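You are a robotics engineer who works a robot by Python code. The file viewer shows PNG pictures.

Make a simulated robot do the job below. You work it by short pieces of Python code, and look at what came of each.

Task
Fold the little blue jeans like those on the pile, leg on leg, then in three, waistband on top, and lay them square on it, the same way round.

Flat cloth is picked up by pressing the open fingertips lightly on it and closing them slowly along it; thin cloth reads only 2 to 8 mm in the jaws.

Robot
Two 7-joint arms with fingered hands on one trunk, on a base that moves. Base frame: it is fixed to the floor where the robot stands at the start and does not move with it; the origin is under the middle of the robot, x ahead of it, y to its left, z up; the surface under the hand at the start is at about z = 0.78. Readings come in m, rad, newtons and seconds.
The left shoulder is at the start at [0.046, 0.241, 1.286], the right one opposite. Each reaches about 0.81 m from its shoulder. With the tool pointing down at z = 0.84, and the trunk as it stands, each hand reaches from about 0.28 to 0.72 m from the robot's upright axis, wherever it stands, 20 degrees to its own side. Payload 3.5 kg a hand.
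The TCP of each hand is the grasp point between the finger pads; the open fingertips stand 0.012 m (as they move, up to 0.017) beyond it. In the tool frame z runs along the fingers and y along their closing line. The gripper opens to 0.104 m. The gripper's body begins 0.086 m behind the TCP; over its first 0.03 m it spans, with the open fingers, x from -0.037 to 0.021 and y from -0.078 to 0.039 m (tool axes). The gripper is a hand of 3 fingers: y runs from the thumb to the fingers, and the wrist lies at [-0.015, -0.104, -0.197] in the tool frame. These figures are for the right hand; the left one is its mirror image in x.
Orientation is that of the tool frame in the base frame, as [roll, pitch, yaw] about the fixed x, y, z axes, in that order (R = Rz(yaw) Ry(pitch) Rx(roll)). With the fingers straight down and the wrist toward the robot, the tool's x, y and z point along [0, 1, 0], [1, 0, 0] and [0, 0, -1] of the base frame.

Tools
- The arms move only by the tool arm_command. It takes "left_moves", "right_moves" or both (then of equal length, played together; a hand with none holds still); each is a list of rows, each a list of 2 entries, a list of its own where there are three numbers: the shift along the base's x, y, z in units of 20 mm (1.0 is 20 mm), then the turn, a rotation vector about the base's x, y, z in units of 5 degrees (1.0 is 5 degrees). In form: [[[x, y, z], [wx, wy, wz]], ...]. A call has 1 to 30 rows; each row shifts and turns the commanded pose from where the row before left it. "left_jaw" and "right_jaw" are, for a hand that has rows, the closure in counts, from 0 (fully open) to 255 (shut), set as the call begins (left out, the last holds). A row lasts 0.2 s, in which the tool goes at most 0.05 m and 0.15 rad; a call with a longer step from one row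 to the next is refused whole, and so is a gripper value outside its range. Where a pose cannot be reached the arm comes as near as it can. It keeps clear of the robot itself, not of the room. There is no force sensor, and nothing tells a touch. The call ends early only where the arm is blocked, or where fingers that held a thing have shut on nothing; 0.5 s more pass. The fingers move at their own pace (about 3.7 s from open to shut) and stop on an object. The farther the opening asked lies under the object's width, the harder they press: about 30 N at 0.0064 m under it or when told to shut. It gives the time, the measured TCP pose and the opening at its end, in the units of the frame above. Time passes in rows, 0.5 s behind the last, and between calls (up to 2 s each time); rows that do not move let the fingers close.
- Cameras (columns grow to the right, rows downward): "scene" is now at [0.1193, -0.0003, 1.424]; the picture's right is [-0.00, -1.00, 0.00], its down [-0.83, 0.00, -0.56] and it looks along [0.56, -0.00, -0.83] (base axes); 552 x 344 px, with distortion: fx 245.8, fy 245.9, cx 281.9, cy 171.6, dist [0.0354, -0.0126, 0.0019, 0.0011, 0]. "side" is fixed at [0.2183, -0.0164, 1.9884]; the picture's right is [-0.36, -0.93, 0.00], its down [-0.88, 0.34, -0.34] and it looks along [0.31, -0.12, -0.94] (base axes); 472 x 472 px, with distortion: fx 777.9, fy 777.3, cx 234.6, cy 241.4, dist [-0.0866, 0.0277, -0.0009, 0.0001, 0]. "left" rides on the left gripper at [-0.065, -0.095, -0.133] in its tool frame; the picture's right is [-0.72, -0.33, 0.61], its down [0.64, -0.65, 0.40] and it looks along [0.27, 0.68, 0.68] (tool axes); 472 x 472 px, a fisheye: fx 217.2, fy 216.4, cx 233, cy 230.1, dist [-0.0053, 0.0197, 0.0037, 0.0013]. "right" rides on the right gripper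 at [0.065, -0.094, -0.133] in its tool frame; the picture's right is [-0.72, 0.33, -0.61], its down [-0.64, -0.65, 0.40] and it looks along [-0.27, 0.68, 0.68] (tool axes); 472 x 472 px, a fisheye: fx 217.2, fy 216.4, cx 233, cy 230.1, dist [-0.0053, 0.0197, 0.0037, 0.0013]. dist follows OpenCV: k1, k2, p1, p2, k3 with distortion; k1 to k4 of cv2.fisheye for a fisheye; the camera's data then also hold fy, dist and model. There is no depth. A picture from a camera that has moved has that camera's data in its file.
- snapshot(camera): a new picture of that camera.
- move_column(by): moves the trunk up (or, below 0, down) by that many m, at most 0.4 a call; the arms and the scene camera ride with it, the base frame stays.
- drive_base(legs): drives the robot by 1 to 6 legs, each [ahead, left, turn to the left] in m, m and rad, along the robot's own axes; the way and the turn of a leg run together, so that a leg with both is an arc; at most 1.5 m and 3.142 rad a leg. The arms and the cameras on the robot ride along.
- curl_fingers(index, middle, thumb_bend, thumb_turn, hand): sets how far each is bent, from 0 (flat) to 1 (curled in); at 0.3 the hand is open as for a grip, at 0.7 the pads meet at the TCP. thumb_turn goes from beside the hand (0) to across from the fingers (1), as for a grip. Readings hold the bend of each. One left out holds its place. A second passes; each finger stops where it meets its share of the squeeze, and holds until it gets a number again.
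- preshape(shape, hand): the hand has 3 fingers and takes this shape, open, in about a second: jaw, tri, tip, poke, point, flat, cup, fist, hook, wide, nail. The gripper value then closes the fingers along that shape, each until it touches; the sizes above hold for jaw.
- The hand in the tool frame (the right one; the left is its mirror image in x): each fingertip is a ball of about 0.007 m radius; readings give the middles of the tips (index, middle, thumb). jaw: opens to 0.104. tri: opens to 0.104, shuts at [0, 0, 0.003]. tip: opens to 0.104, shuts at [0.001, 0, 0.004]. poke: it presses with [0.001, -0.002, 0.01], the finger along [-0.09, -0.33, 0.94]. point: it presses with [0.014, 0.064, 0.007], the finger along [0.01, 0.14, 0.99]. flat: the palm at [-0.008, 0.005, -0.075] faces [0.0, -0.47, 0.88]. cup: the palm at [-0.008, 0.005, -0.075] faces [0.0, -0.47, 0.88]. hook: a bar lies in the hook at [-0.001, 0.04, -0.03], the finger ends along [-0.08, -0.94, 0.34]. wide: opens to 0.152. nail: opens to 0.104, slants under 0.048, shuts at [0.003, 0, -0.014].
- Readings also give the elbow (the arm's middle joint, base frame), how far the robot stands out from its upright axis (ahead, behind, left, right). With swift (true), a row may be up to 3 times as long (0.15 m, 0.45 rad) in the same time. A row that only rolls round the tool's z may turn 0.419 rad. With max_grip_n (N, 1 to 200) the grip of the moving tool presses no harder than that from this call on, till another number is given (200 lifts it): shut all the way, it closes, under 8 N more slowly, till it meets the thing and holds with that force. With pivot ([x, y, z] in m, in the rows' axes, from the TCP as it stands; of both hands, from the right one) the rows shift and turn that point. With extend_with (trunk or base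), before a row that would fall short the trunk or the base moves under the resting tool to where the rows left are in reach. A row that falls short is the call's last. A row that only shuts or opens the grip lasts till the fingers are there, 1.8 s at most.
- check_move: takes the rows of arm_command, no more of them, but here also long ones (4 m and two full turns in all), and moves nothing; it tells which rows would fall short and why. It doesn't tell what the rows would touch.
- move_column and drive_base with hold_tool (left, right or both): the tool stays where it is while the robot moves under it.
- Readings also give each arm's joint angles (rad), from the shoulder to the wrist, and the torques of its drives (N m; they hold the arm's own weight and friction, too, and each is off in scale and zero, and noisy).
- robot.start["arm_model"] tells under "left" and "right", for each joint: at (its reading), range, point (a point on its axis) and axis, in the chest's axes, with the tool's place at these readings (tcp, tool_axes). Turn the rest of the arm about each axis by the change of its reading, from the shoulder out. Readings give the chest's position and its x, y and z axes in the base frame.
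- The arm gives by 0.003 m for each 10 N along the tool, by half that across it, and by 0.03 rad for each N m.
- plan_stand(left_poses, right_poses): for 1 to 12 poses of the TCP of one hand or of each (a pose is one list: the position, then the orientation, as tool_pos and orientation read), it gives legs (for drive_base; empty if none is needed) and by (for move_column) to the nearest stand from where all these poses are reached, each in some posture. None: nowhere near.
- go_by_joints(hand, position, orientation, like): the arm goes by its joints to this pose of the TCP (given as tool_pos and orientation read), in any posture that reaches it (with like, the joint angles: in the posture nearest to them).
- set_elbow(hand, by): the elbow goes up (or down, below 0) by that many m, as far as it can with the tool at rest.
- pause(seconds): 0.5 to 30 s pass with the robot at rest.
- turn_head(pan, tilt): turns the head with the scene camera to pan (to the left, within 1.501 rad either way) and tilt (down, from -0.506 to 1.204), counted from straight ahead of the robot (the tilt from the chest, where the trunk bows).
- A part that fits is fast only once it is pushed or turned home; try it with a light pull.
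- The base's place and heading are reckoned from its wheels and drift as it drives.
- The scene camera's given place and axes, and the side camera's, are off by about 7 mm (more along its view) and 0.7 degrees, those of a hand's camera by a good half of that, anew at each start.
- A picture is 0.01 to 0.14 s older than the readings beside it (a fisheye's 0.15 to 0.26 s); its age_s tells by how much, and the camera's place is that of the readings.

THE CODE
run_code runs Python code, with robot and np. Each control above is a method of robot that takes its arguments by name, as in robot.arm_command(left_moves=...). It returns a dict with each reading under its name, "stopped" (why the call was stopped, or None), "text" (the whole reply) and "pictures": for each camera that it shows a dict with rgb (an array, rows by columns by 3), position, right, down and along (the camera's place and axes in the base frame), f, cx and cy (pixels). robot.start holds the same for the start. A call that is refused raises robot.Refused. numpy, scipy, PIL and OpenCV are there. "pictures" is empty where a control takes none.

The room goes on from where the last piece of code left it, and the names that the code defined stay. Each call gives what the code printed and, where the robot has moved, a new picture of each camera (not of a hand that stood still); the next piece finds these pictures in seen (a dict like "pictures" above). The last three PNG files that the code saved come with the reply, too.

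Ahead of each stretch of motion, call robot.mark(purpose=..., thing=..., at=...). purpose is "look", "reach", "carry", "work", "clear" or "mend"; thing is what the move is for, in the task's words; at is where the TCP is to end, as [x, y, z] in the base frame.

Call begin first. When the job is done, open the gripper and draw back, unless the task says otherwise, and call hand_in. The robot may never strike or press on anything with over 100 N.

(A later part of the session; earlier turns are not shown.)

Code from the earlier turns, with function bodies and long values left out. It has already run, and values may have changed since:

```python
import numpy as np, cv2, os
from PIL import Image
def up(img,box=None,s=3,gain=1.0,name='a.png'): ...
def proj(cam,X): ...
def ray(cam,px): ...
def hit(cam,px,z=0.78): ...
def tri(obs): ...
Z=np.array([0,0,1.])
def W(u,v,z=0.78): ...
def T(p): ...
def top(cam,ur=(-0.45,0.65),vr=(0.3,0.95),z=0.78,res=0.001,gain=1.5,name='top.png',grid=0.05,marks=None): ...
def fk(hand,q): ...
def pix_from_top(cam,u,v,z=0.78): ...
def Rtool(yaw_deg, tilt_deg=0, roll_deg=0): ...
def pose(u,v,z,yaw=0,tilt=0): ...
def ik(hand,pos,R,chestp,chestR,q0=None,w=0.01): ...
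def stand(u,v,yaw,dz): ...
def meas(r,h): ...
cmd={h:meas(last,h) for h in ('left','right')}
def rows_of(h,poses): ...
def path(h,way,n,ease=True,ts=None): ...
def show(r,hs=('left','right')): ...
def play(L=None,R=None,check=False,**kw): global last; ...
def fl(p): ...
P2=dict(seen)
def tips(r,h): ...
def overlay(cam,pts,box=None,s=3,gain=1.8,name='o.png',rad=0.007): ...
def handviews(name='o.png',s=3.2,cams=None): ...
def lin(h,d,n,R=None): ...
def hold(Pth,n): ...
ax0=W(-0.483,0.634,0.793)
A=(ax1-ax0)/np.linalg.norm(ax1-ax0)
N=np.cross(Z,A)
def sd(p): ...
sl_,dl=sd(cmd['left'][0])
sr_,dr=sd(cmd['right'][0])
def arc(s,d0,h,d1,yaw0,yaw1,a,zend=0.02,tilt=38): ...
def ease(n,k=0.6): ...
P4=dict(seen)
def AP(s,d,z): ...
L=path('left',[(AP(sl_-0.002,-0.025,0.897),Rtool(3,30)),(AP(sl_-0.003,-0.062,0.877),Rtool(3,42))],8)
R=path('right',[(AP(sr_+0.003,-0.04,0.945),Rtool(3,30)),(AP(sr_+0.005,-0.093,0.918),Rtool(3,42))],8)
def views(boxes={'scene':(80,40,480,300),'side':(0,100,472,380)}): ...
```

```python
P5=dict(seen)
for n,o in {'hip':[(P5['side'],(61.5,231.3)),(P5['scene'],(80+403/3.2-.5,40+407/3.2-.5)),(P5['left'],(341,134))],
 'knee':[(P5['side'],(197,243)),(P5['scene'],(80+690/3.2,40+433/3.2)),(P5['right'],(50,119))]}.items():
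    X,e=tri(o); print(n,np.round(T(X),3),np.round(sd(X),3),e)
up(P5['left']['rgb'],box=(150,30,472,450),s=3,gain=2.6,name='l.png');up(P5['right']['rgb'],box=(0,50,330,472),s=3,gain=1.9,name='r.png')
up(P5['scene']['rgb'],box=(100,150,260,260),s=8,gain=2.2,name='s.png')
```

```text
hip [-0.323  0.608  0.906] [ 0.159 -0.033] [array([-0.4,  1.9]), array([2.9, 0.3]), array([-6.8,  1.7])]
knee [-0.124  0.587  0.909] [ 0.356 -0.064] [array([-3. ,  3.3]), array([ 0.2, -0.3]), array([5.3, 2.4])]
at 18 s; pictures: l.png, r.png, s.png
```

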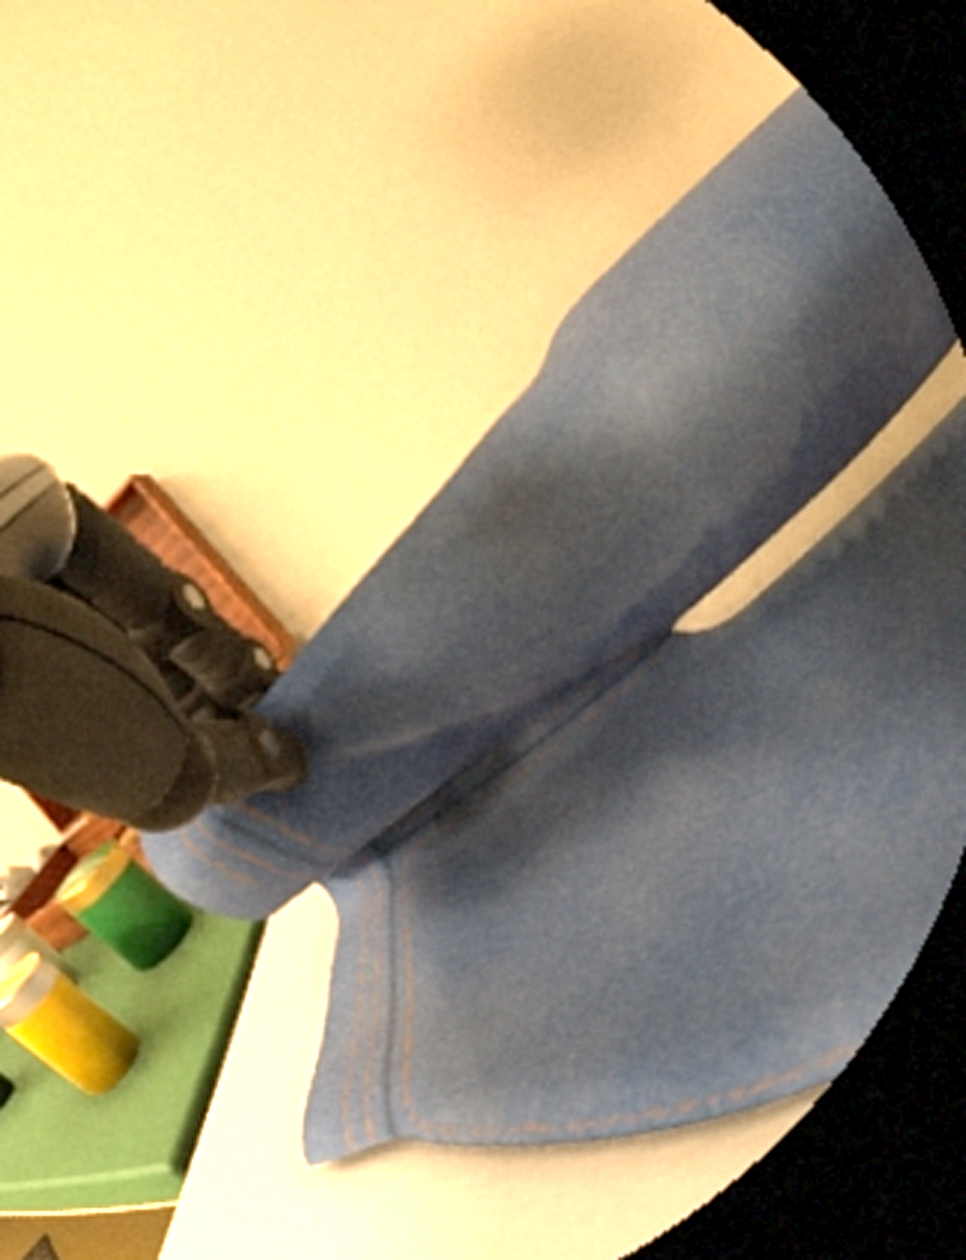

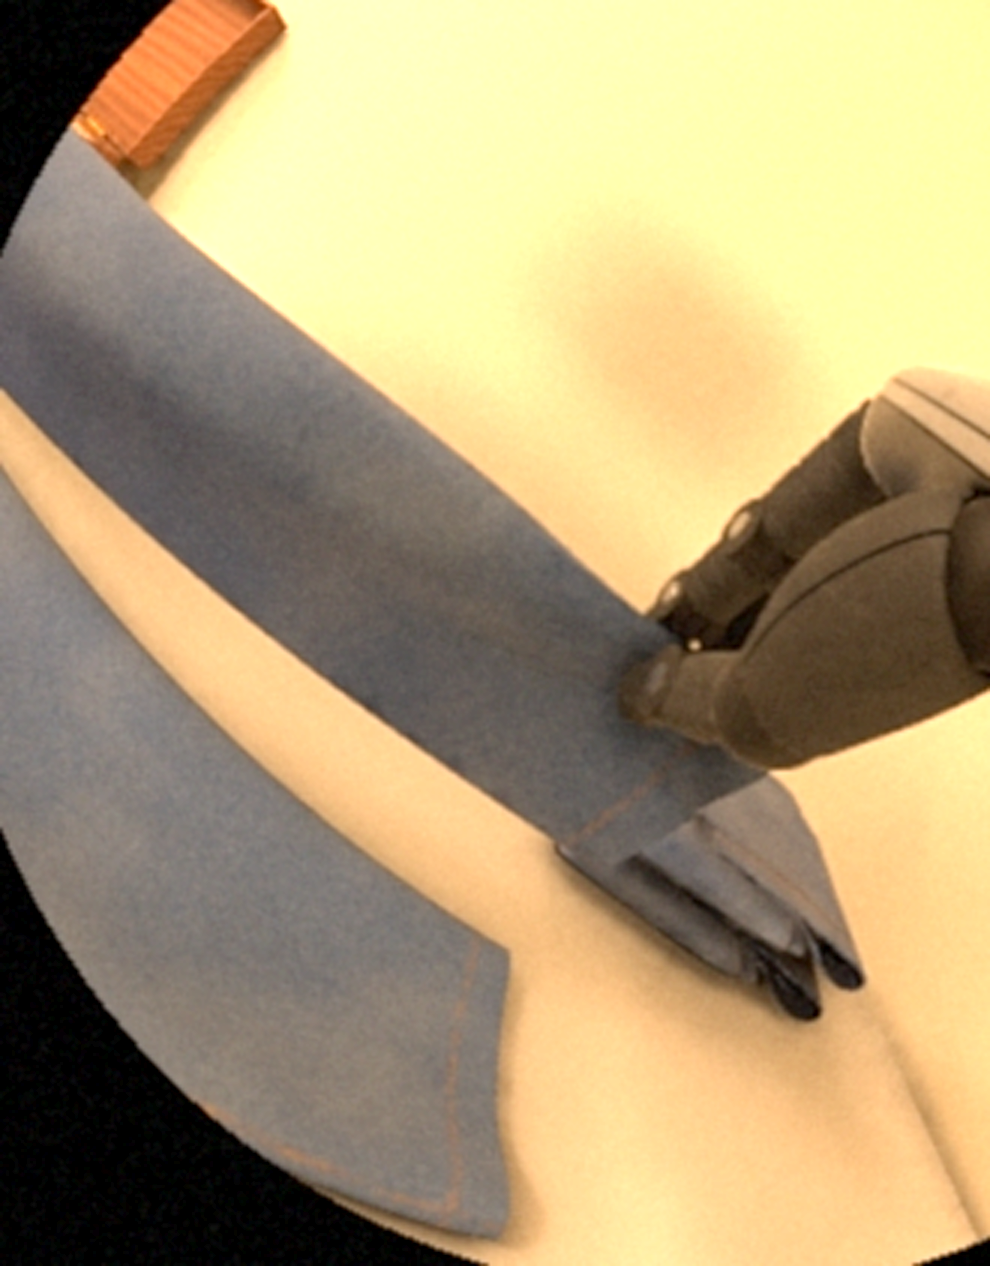

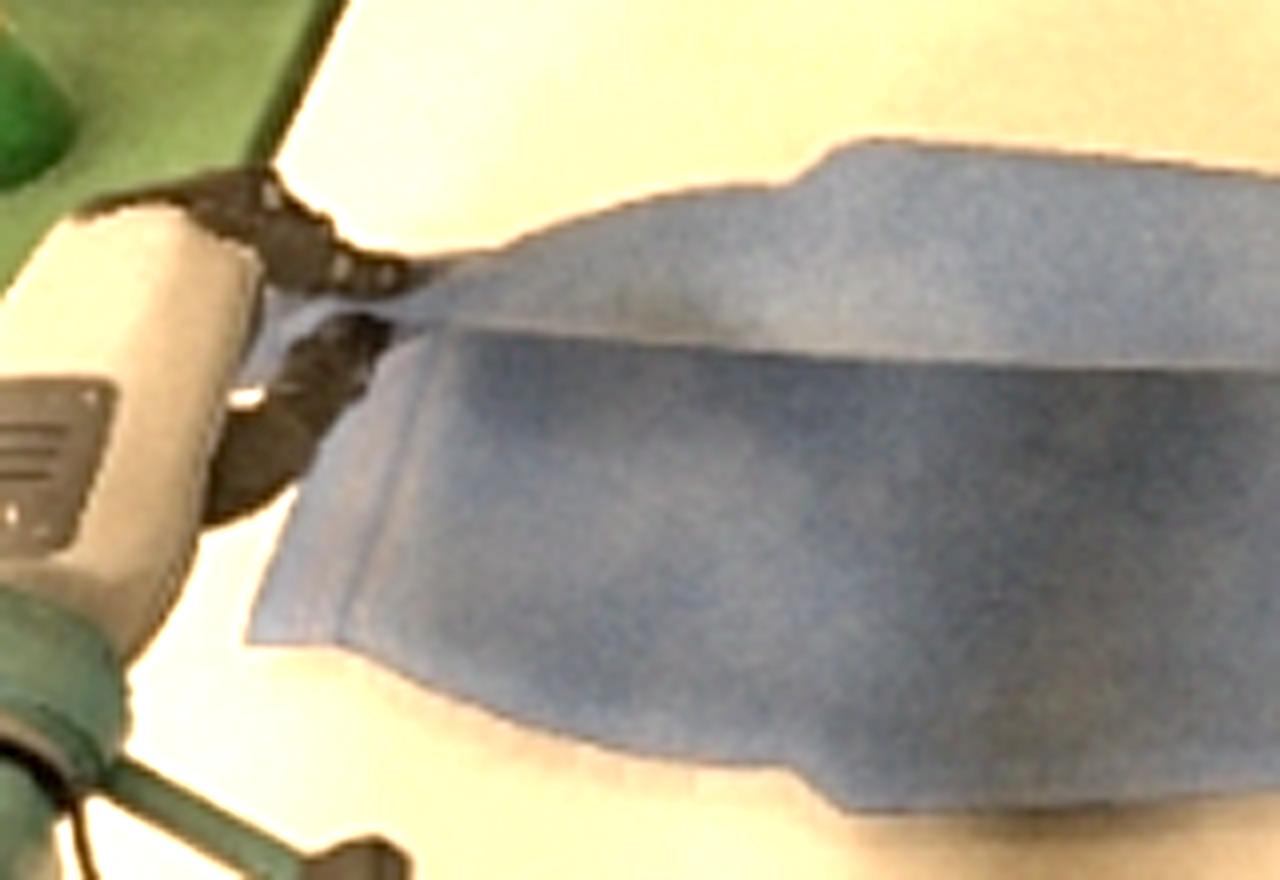

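```python
L=path('left',[(AP(sl_-0.003,-0.087,0.852),Rtool(3,50)),(AP(sl_-0.002,-0.101,0.829),Rtool(3,53)),(AP(sl_,-0.105,0.816),Rtool(3,53))],8)
R=path('right',[(AP(sr_+0.005,-0.122,0.875),Rtool(3,50)),(AP(sr_+0.004,-0.148,0.835),Rtool(3,53)),(AP(sr_+0.002,-0.155,0.816),Rtool(3,53))],8)
print(robot.check_move(left_moves=rows_of('left',L),right_moves=rows_of('right',R))['text'])
r=play(L,R)
c=views()
```

```text
every row is in reach
left fingertips at the last pose, as now bent (base frame): [[0.664, 0.221, 0.816], [0.669, 0.237, 0.815], [0.656, 0.231, 0.805]]
right fingertips at the last pose, as now bent (base frame): [[0.445, -0.27, 0.815], [0.437, -0.285, 0.813], [0.434, -0.271, 0.805]]
t 20.0 stopped None
left uvz [-0.4544  0.5311  0.8153] err [-0.0001  0.0009 -0.0007] rot [0.004 0.001 0.003] w 0.0 elbow [-0.42  0.06  0.96]
   tips [[-0.4484, 0.5381, 0.8151], [-0.4645, 0.5374, 0.8159], [-0.4542, 0.5275, 0.8054]] tipz [0.0054, 0.0051, 0.003]
   tq [-0.17, 1.55, 1.17, 5.46, 0.19, 0.98, -0.01] q [-0.494, 0.096, 0.134, 1.85, -0.056, 0.321, 0.208] bend [0.68, 0.7, 0.69, 1.0]
right uvz [0.0957 0.5062 0.8153] err [-0.0002 -0.0003 -0.0007] rot [-0.001  0.004  0.004] w 0.0 elbow [0.1  0.04 0.98]
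   tips [[0.0899, 0.5123, 0.8151], [0.1069, 0.5101, 0.812], [0.0955, 0.5029, 0.806]] tipz [0.0053, 0.0046, 0.003]
   tq [-1.41, 0.73, 0.57, 5.61, 0.36, 0.64, 0.05] q [-0.595, 0.005, 0.11, 1.908, -0.318, 0.393, 0.374] bend [0.68, 0.71, 0.69, 1.0]
at 20 s; pictures: scene, right, left, side, scene.png, side.png
```

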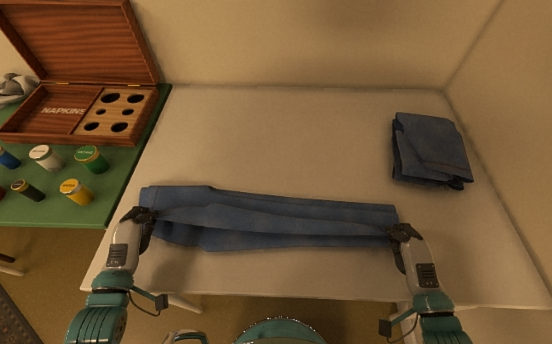

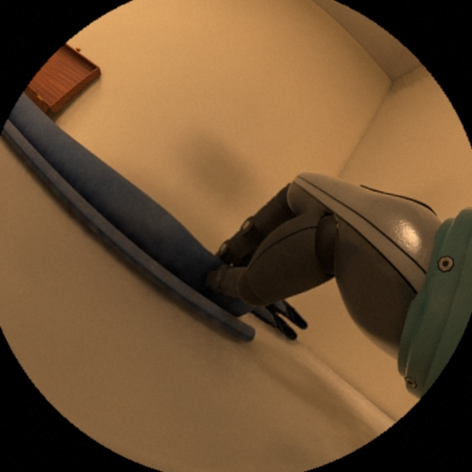

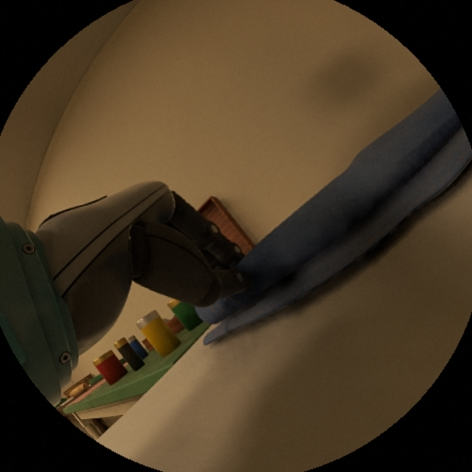

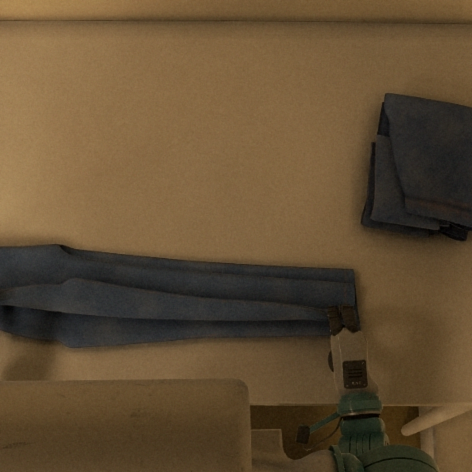

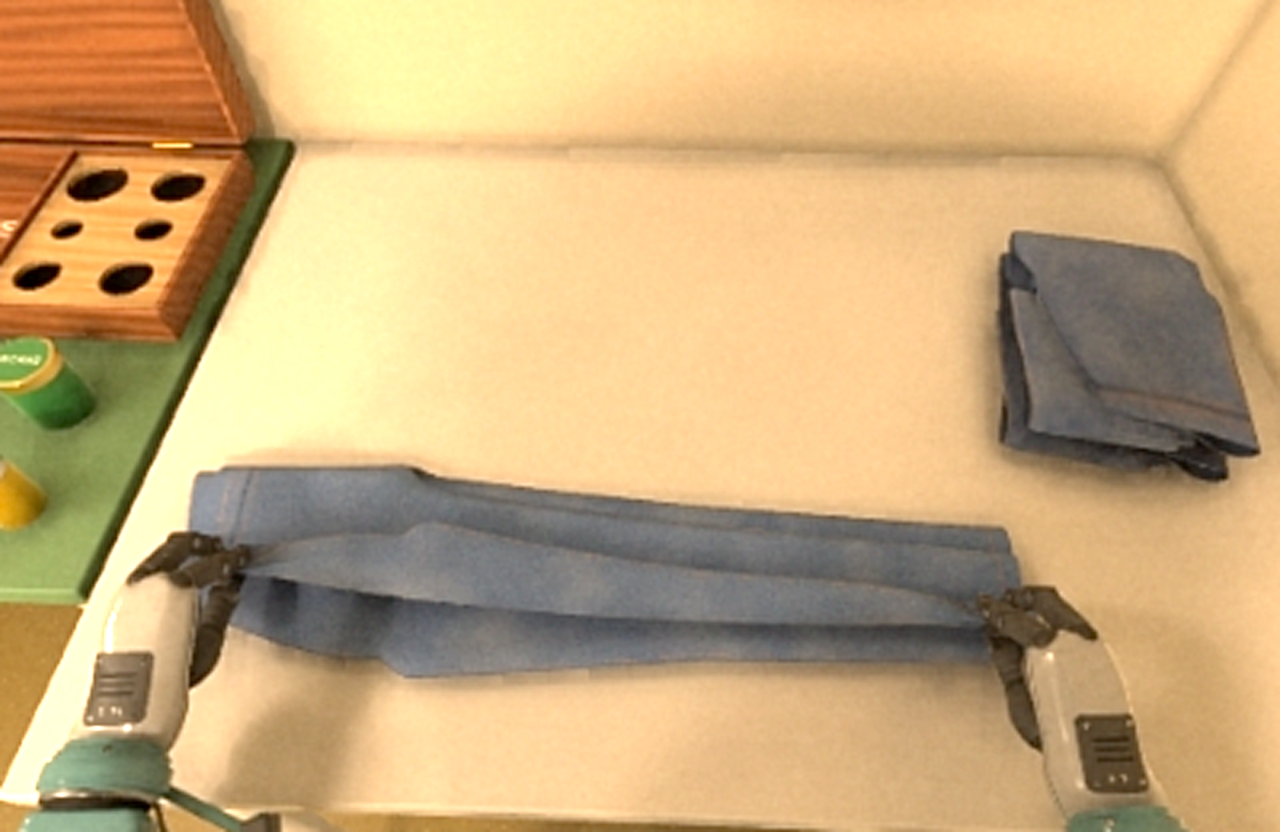

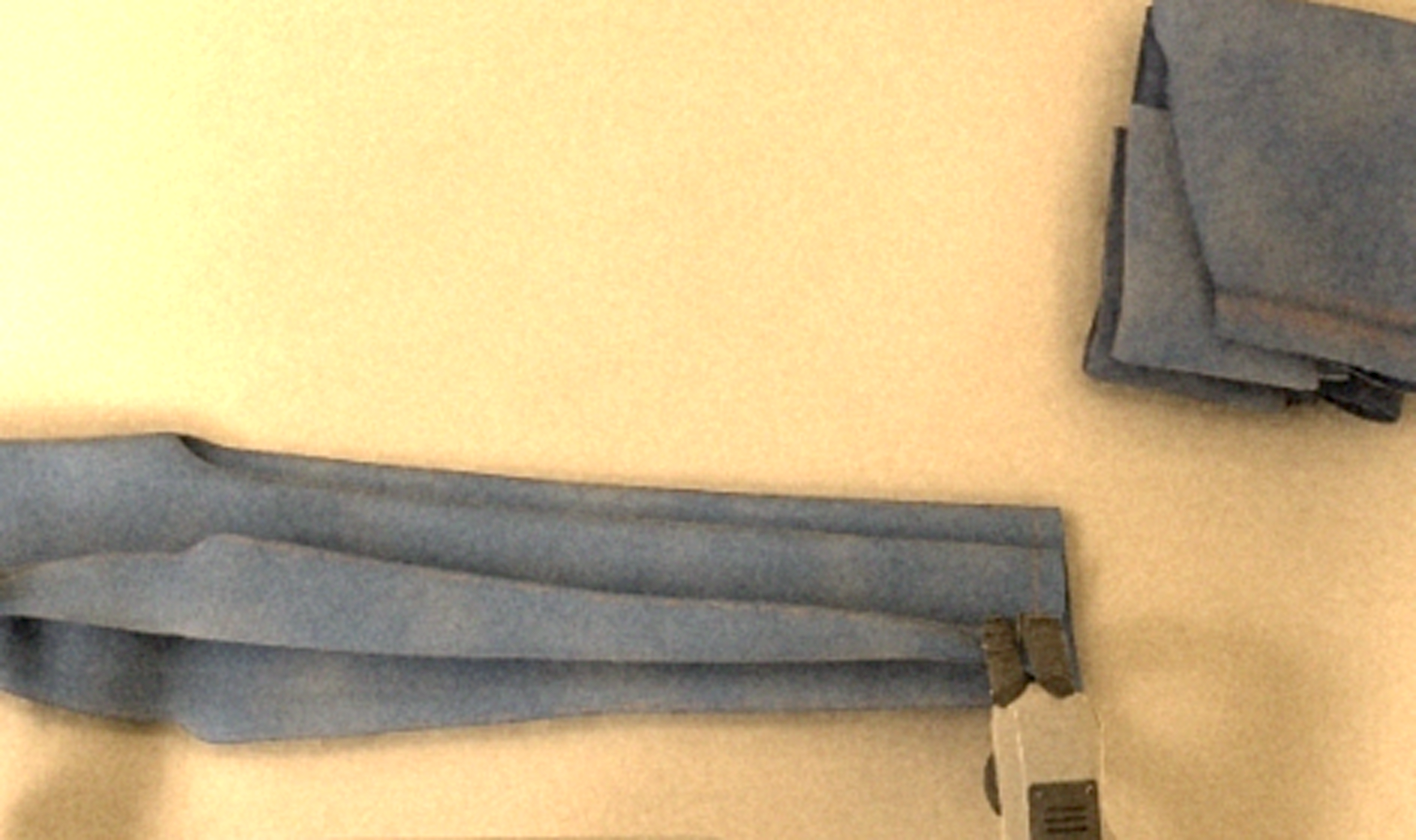

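```python
P6=dict(seen)
for n,o in {'hip':[(P6['side'],(72,278)),(P6['scene'],(80+425/3.2-.5,40+523/3.2-.5)),(P6['left'],(360,152))]}.items():
    X,e=tri(o); print(n,np.round(T(X),3),np.round(sd(X),3),e)
up(P6['left']['rgb'],box=(170,60,472,380),s=4,gain=2.8,name='l.png');up(P6['right']['rgb'],box=(0,70,330,380),s=4,gain=2.1,name='r.png')
top(P6['scene'],name='t2.png',gain=1.8,ur=(-0.6,0.45),vr=(0.38,0.98),res=0.00075,z=0.80);
```

```text
hip [-0.318  0.559  0.826] [ 0.161 -0.083] [array([0.4, 2.4]), array([ 2.3, -0.4]), array([-6.5,  2.8])]
at 20 s; pictures: l.png, r.png, t2.png
```

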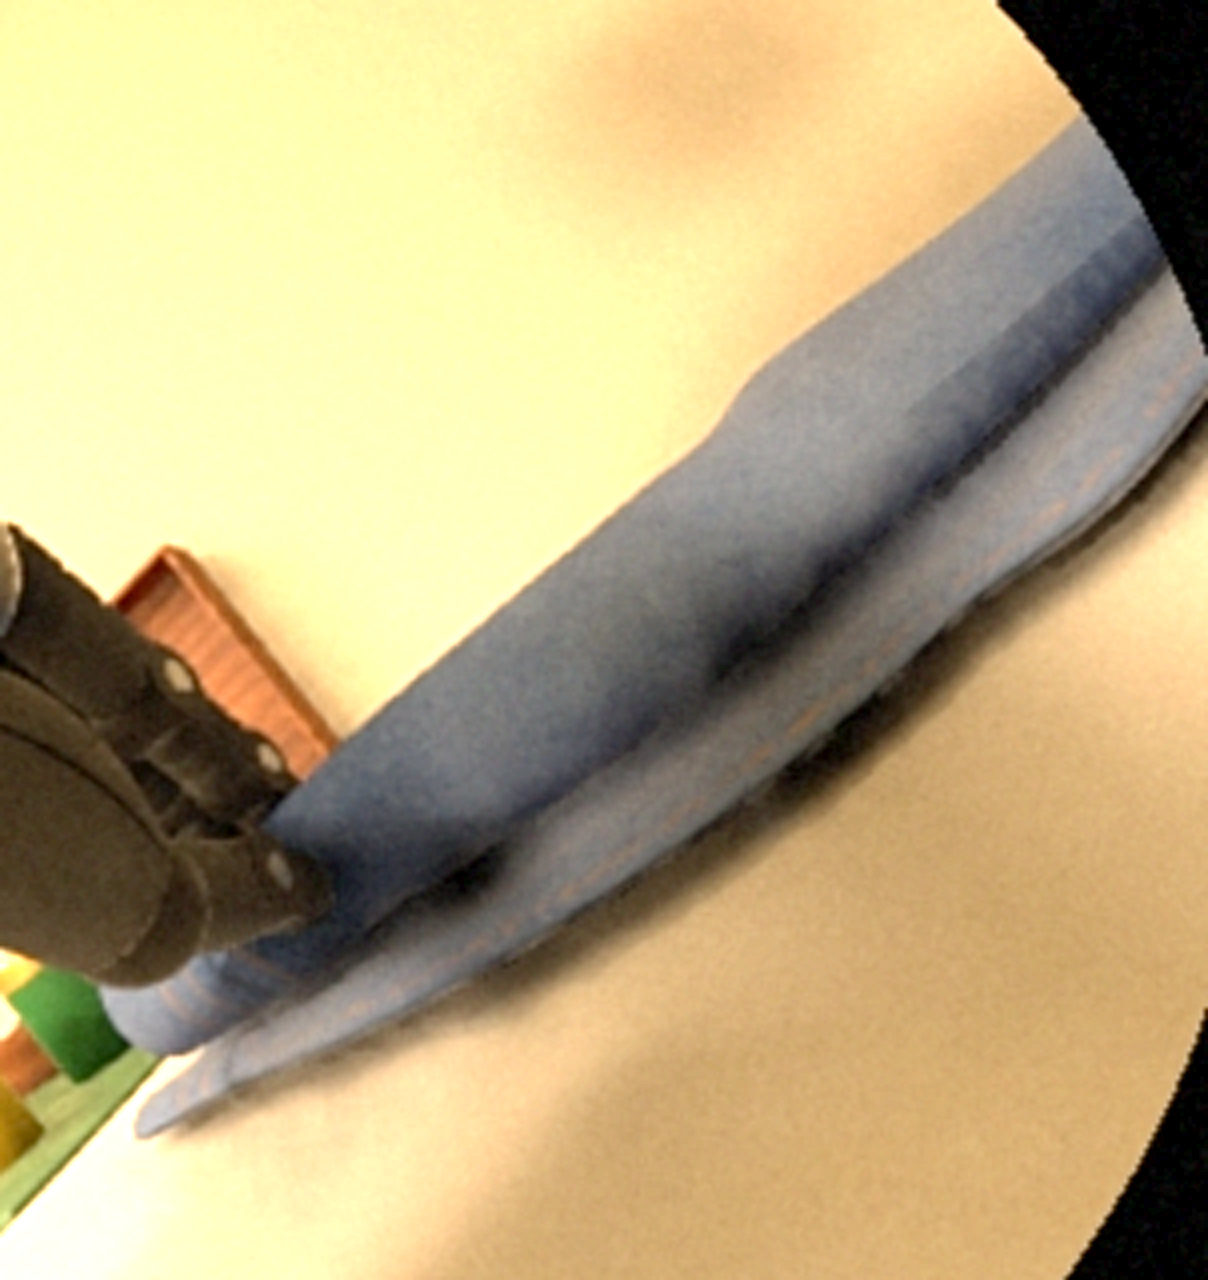

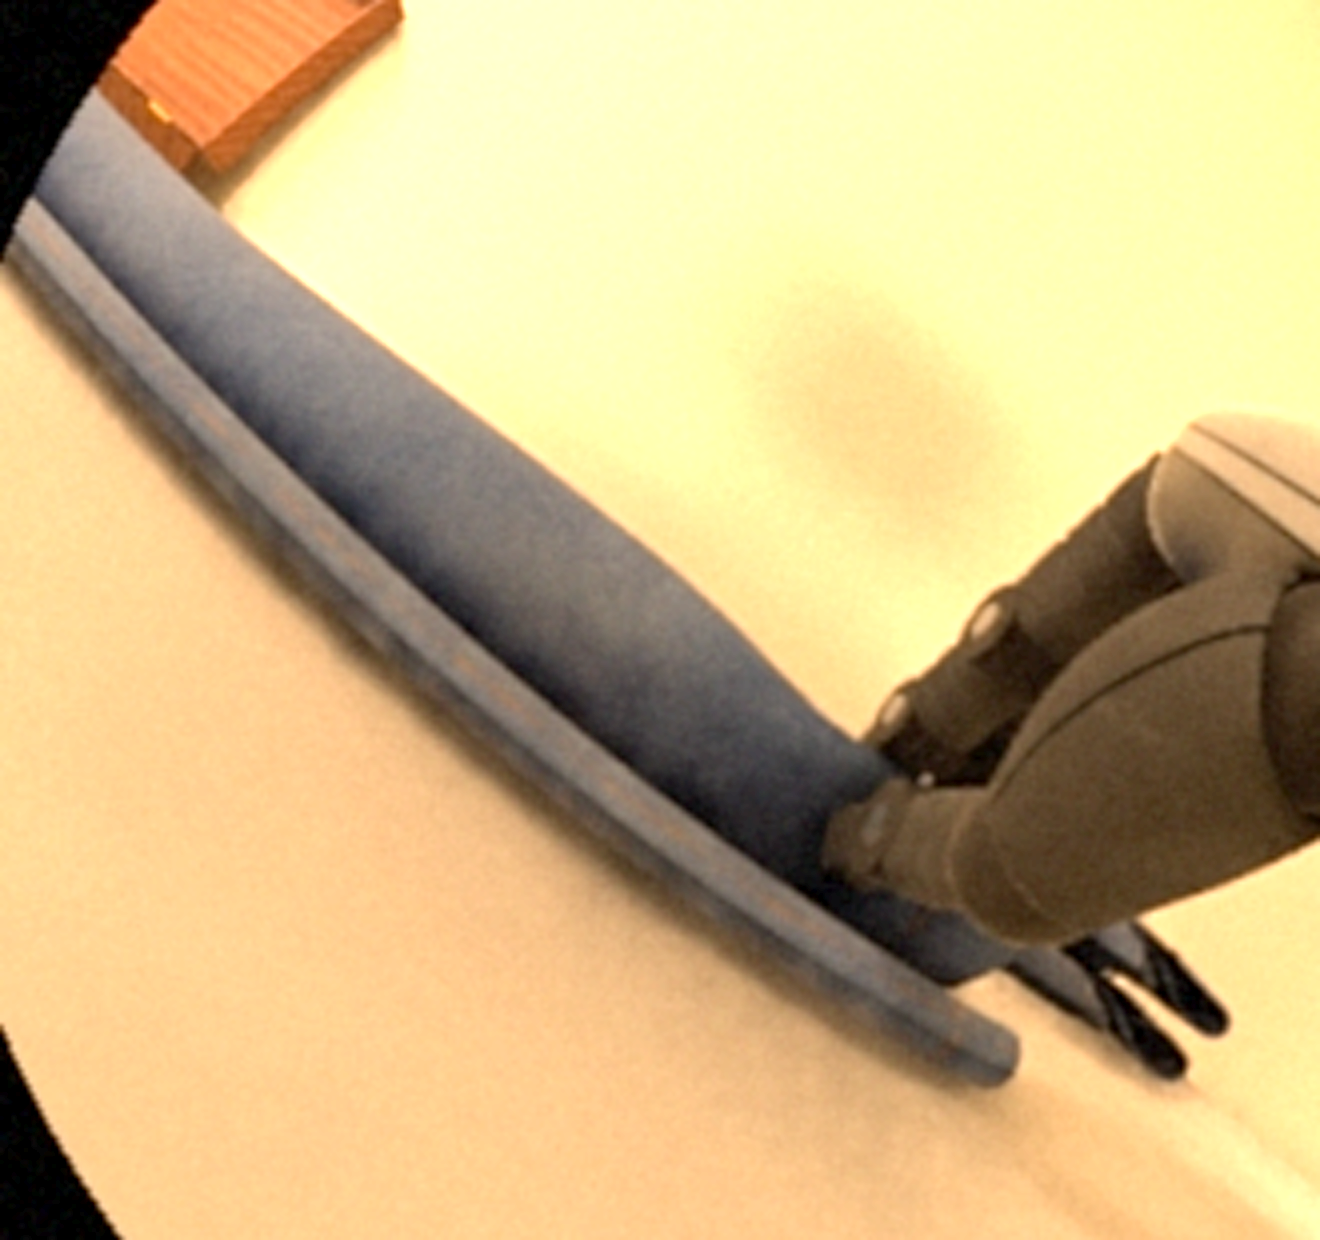

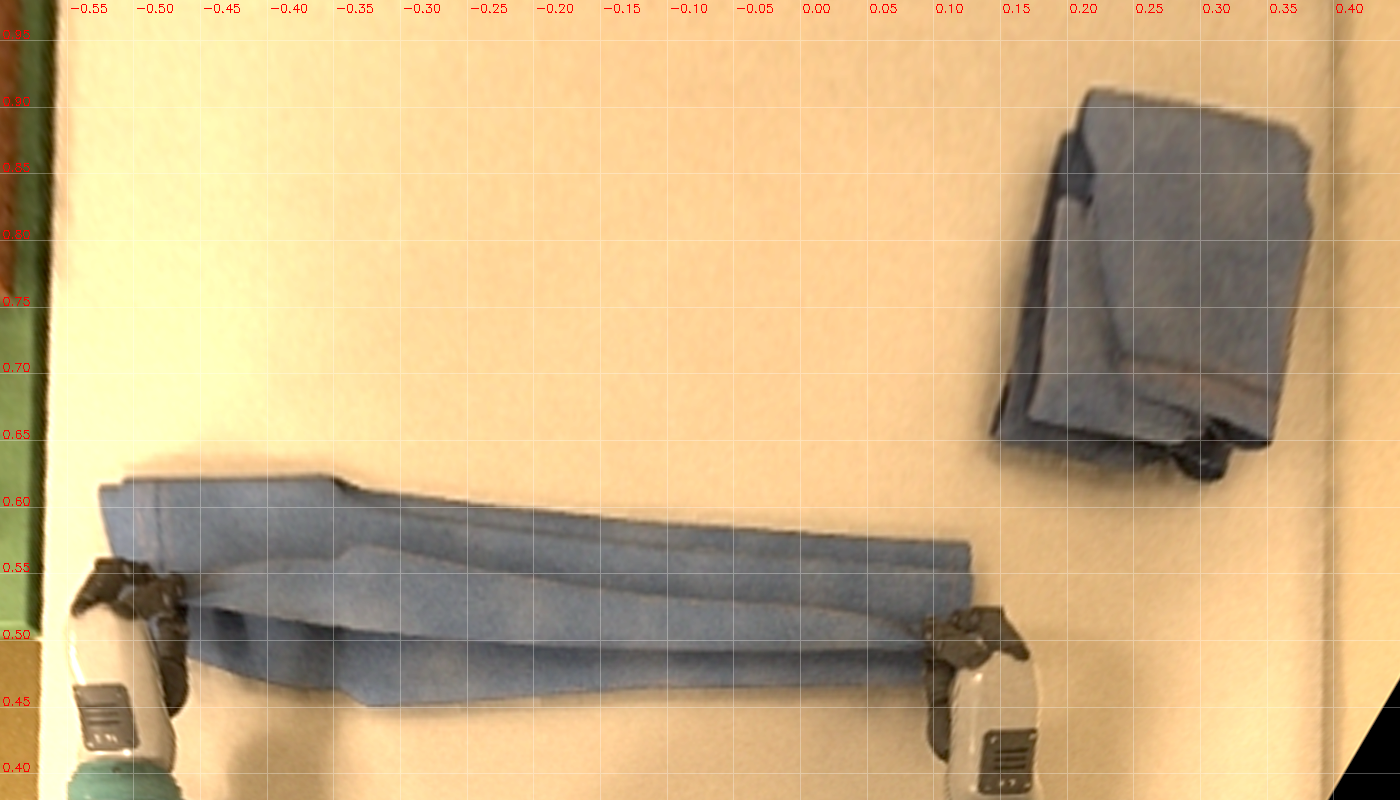

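```python
L=lin('left',0.004*N+0.002*Z,3); R=lin('right',0.017*N+0.002*Z,3)
r=play(L,R)
robot.mark(purpose='clear',thing='far leg of the little blue jeans',at=fl(cmd['right'][0]-0.06*N+0.06*Z))
def way(h,ds,n,ts=None,Rs=None,ease=True):
    p,R=cmd[h]
    return path(h,[(p+d,R if Rs is None else Rs[i]) for i,d in enumerate(ds)],n,ease=ease,ts=ts)
L=way('left',[0.008*Z-0.003*N,0.018*Z-0.035*N,0.06*Z-0.06*N],12,ts=[0,0.45,0.75,1],ease=False)
R=way('right',[0.008*Z-0.003*N,0.018*Z-0.035*N,0.06*Z-0.06*N],12,ts=[0,0.45,0.75,1],ease=False)
r=play(L,R,left_jaw=135,right_jaw=135)
c=views()
```

```text
t 21.0 stopped None
left uvz [-0.4544  0.5347  0.817 ] err [ 0.0001  0.0004 -0.001 ] rot [0.002 0.    0.002] w 0.0 elbow [-0.42  0.06  0.96]
   tips [[-0.4483, 0.5416, 0.8168], [-0.4645, 0.5409, 0.8175], [-0.4542, 0.531, 0.8071]] tipz [0.0054, 0.0051, 0.003]
   tq [-0.09, 1.45, 1.68, 5.67, 0.16, 0.98, 0.02] q [-0.487, 0.099, 0.134, 1.855, -0.056, 0.305, 0.209] bend [0.68, 0.7, 0.69, 1.0]
right uvz [0.0943 0.5239 0.817 ] err [-0.0008  0.0005 -0.001 ] rot [-0.004  0.006  0.005] w 0.0 elbow [0.1  0.05 0.97]
   tips [[0.0886, 0.5301, 0.8168], [0.1055, 0.5279, 0.8137], [0.0942, 0.5206, 0.8077]] tipz [0.0053, 0.0046, 0.003]
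   tq [-0.86, 1.01, 0.39, 5.41, 0.23, 0.7, 0.04] q [-0.546, 0.016, 0.096, 1.901, -0.319, 0.346, 0.379] bend [0.68, 0.71, 0.69, 1.0]
t 24.9 stopped None
left uvz [-0.4523  0.4757  0.8773] err [-0.0006  0.0014 -0.0007] rot [-0.    -0.     0.002] w 0.0499 elbow [-0.42 -0.01  1.01]
   tips [[-0.4475, 0.498, 0.9007], [-0.4649, 0.4976, 0.9006], [-0.4508, 0.4583, 0.8495]] tipz [0.0035, 0.004, 0.0028]
   tq [-2.97, 0.93, 1.2, 5.44, 0.12, 1.04, 0.03] q [-0.752, 0.091, 0.178, 2.168, -0.033, 0.257, 0.227] bend [0.51, 0.51, 0.51, 1.0]
right uvz [0.0968 0.4643 0.8774] err [-0.0012  0.0008 -0.0006] rot [-0.004  0.005  0.005] w 0.049 elbow [ 0.1  -0.01  1.02]
   tips [[0.0897, 0.4857, 0.8993], [0.1066, 0.4869, 0.9002], [0.0975, 0.447, 0.8494]] tipz [0.0041, 0.0037, 0.0031]
   tq [-4.39, -0.07, 0.54, 5.41, 0.23, 0.8, 0.06] q [-0.819, 0.021, 0.115, 2.199, -0.297, 0.318, 0.393] bend [0.51, 0.51, 0.51, 1.0]
at 25 s; pictures: scene, right, left, side, scene.png, side.png
```

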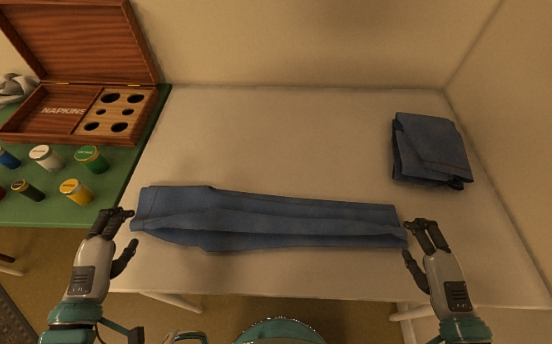

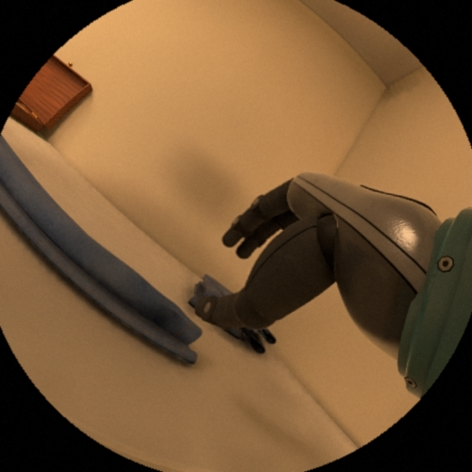

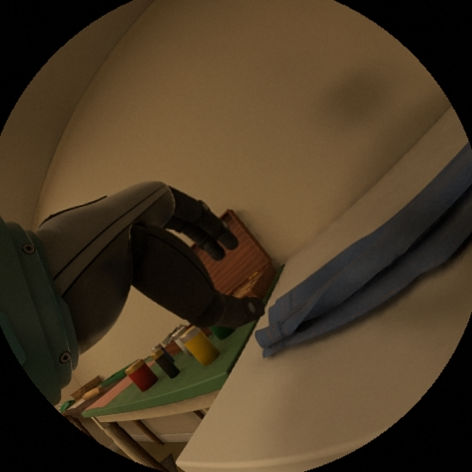

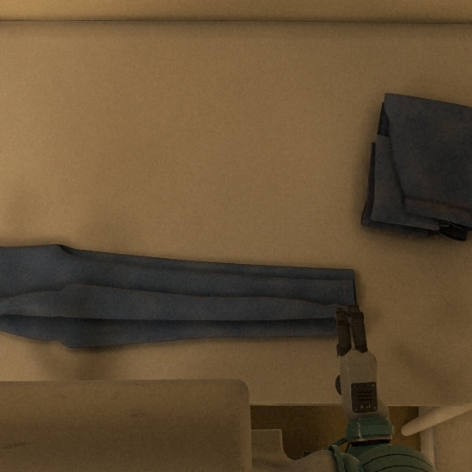

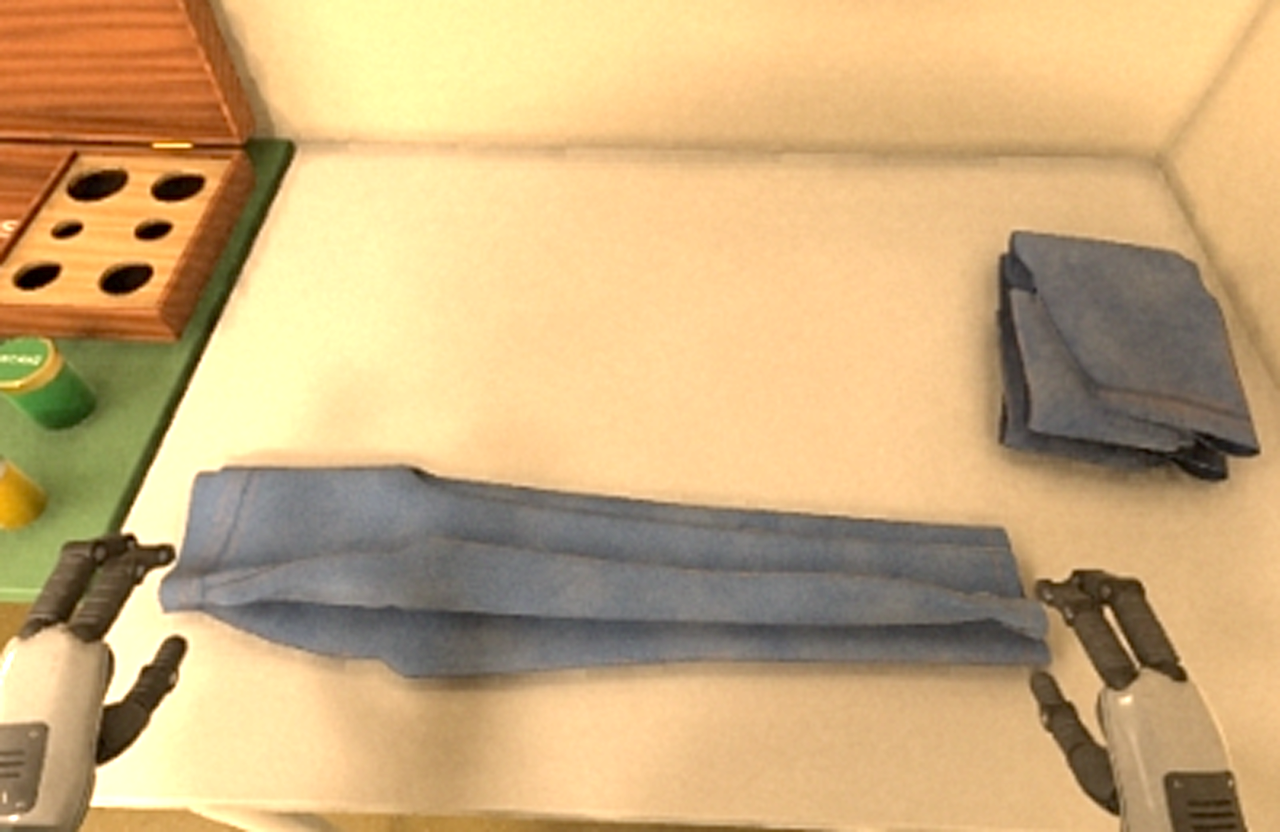

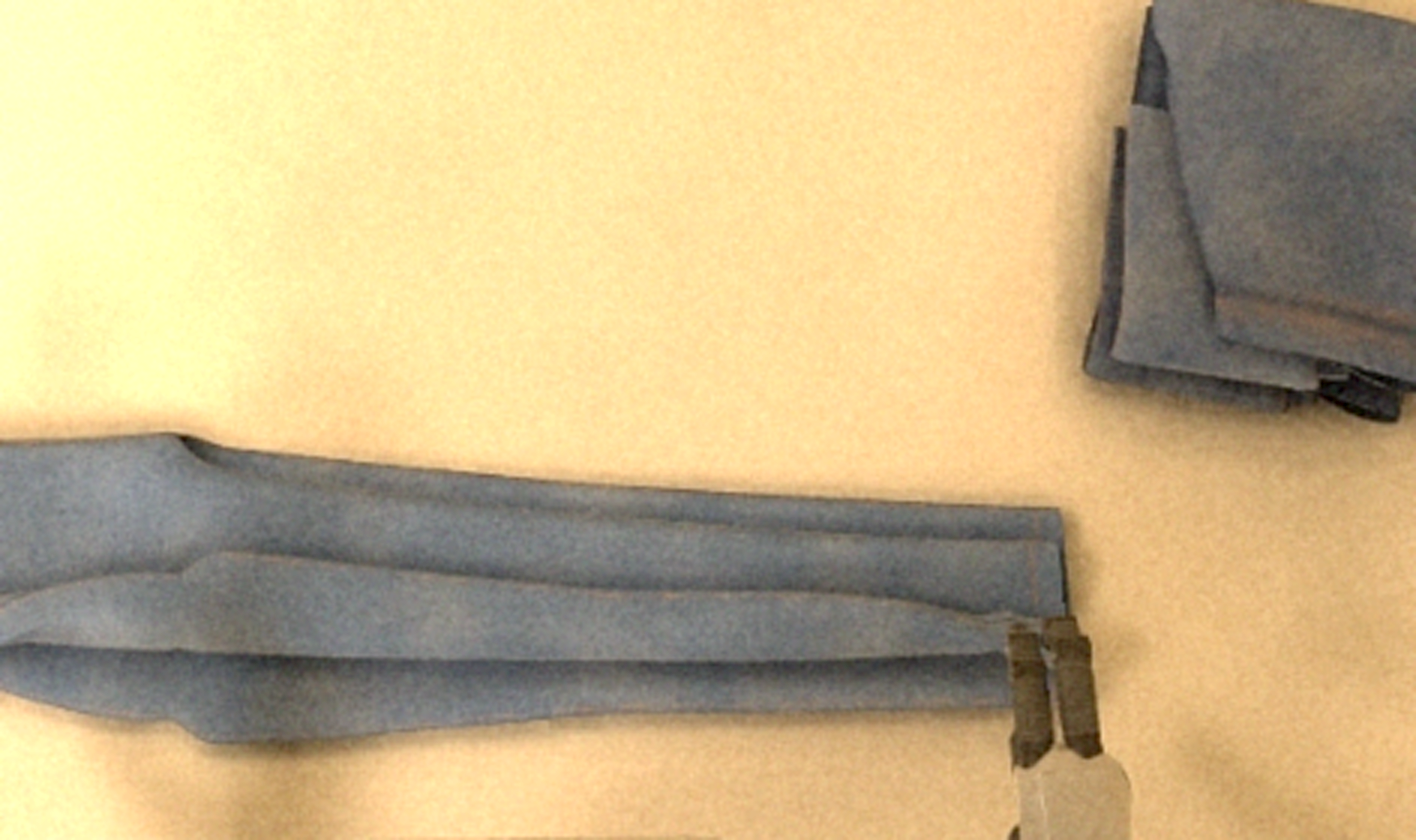

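```python
P7=dict(seen)
up(P7['left']['rgb'],box=(240,130,472,380),s=5,gain=2.8,name='l.png');up(P7['right']['rgb'],box=(0,120,240,380),s=5,gain=2.1,name='r.png')
a=top(P7['scene'],name=None,gain=2.0,ur=(-0.58,0.2),vr=(0.42,0.68),res=0.00055,z=0.80)
b=top(P7['side'],name=None,gain=2.4,ur=(-0.58,0.2),vr=(0.42,0.68),res=0.00055,z=0.80)
Image.fromarray(np.vstack([a,b])).save('t.png')
print(T(P7['left']['position']),T(P7['right']['position']),T(P7['scene']['position']),T(P7['side']['position']))
```

```text
[-0.3774132   0.31695963  0.8824    ] [0.04068757 0.29776033 0.883     ] [-0.15073842  0.28617154  1.3632    ] [-0.06420807  0.20929586  1.9884    ]
at 25 s; pictures: l.png, r.png, t.png
```

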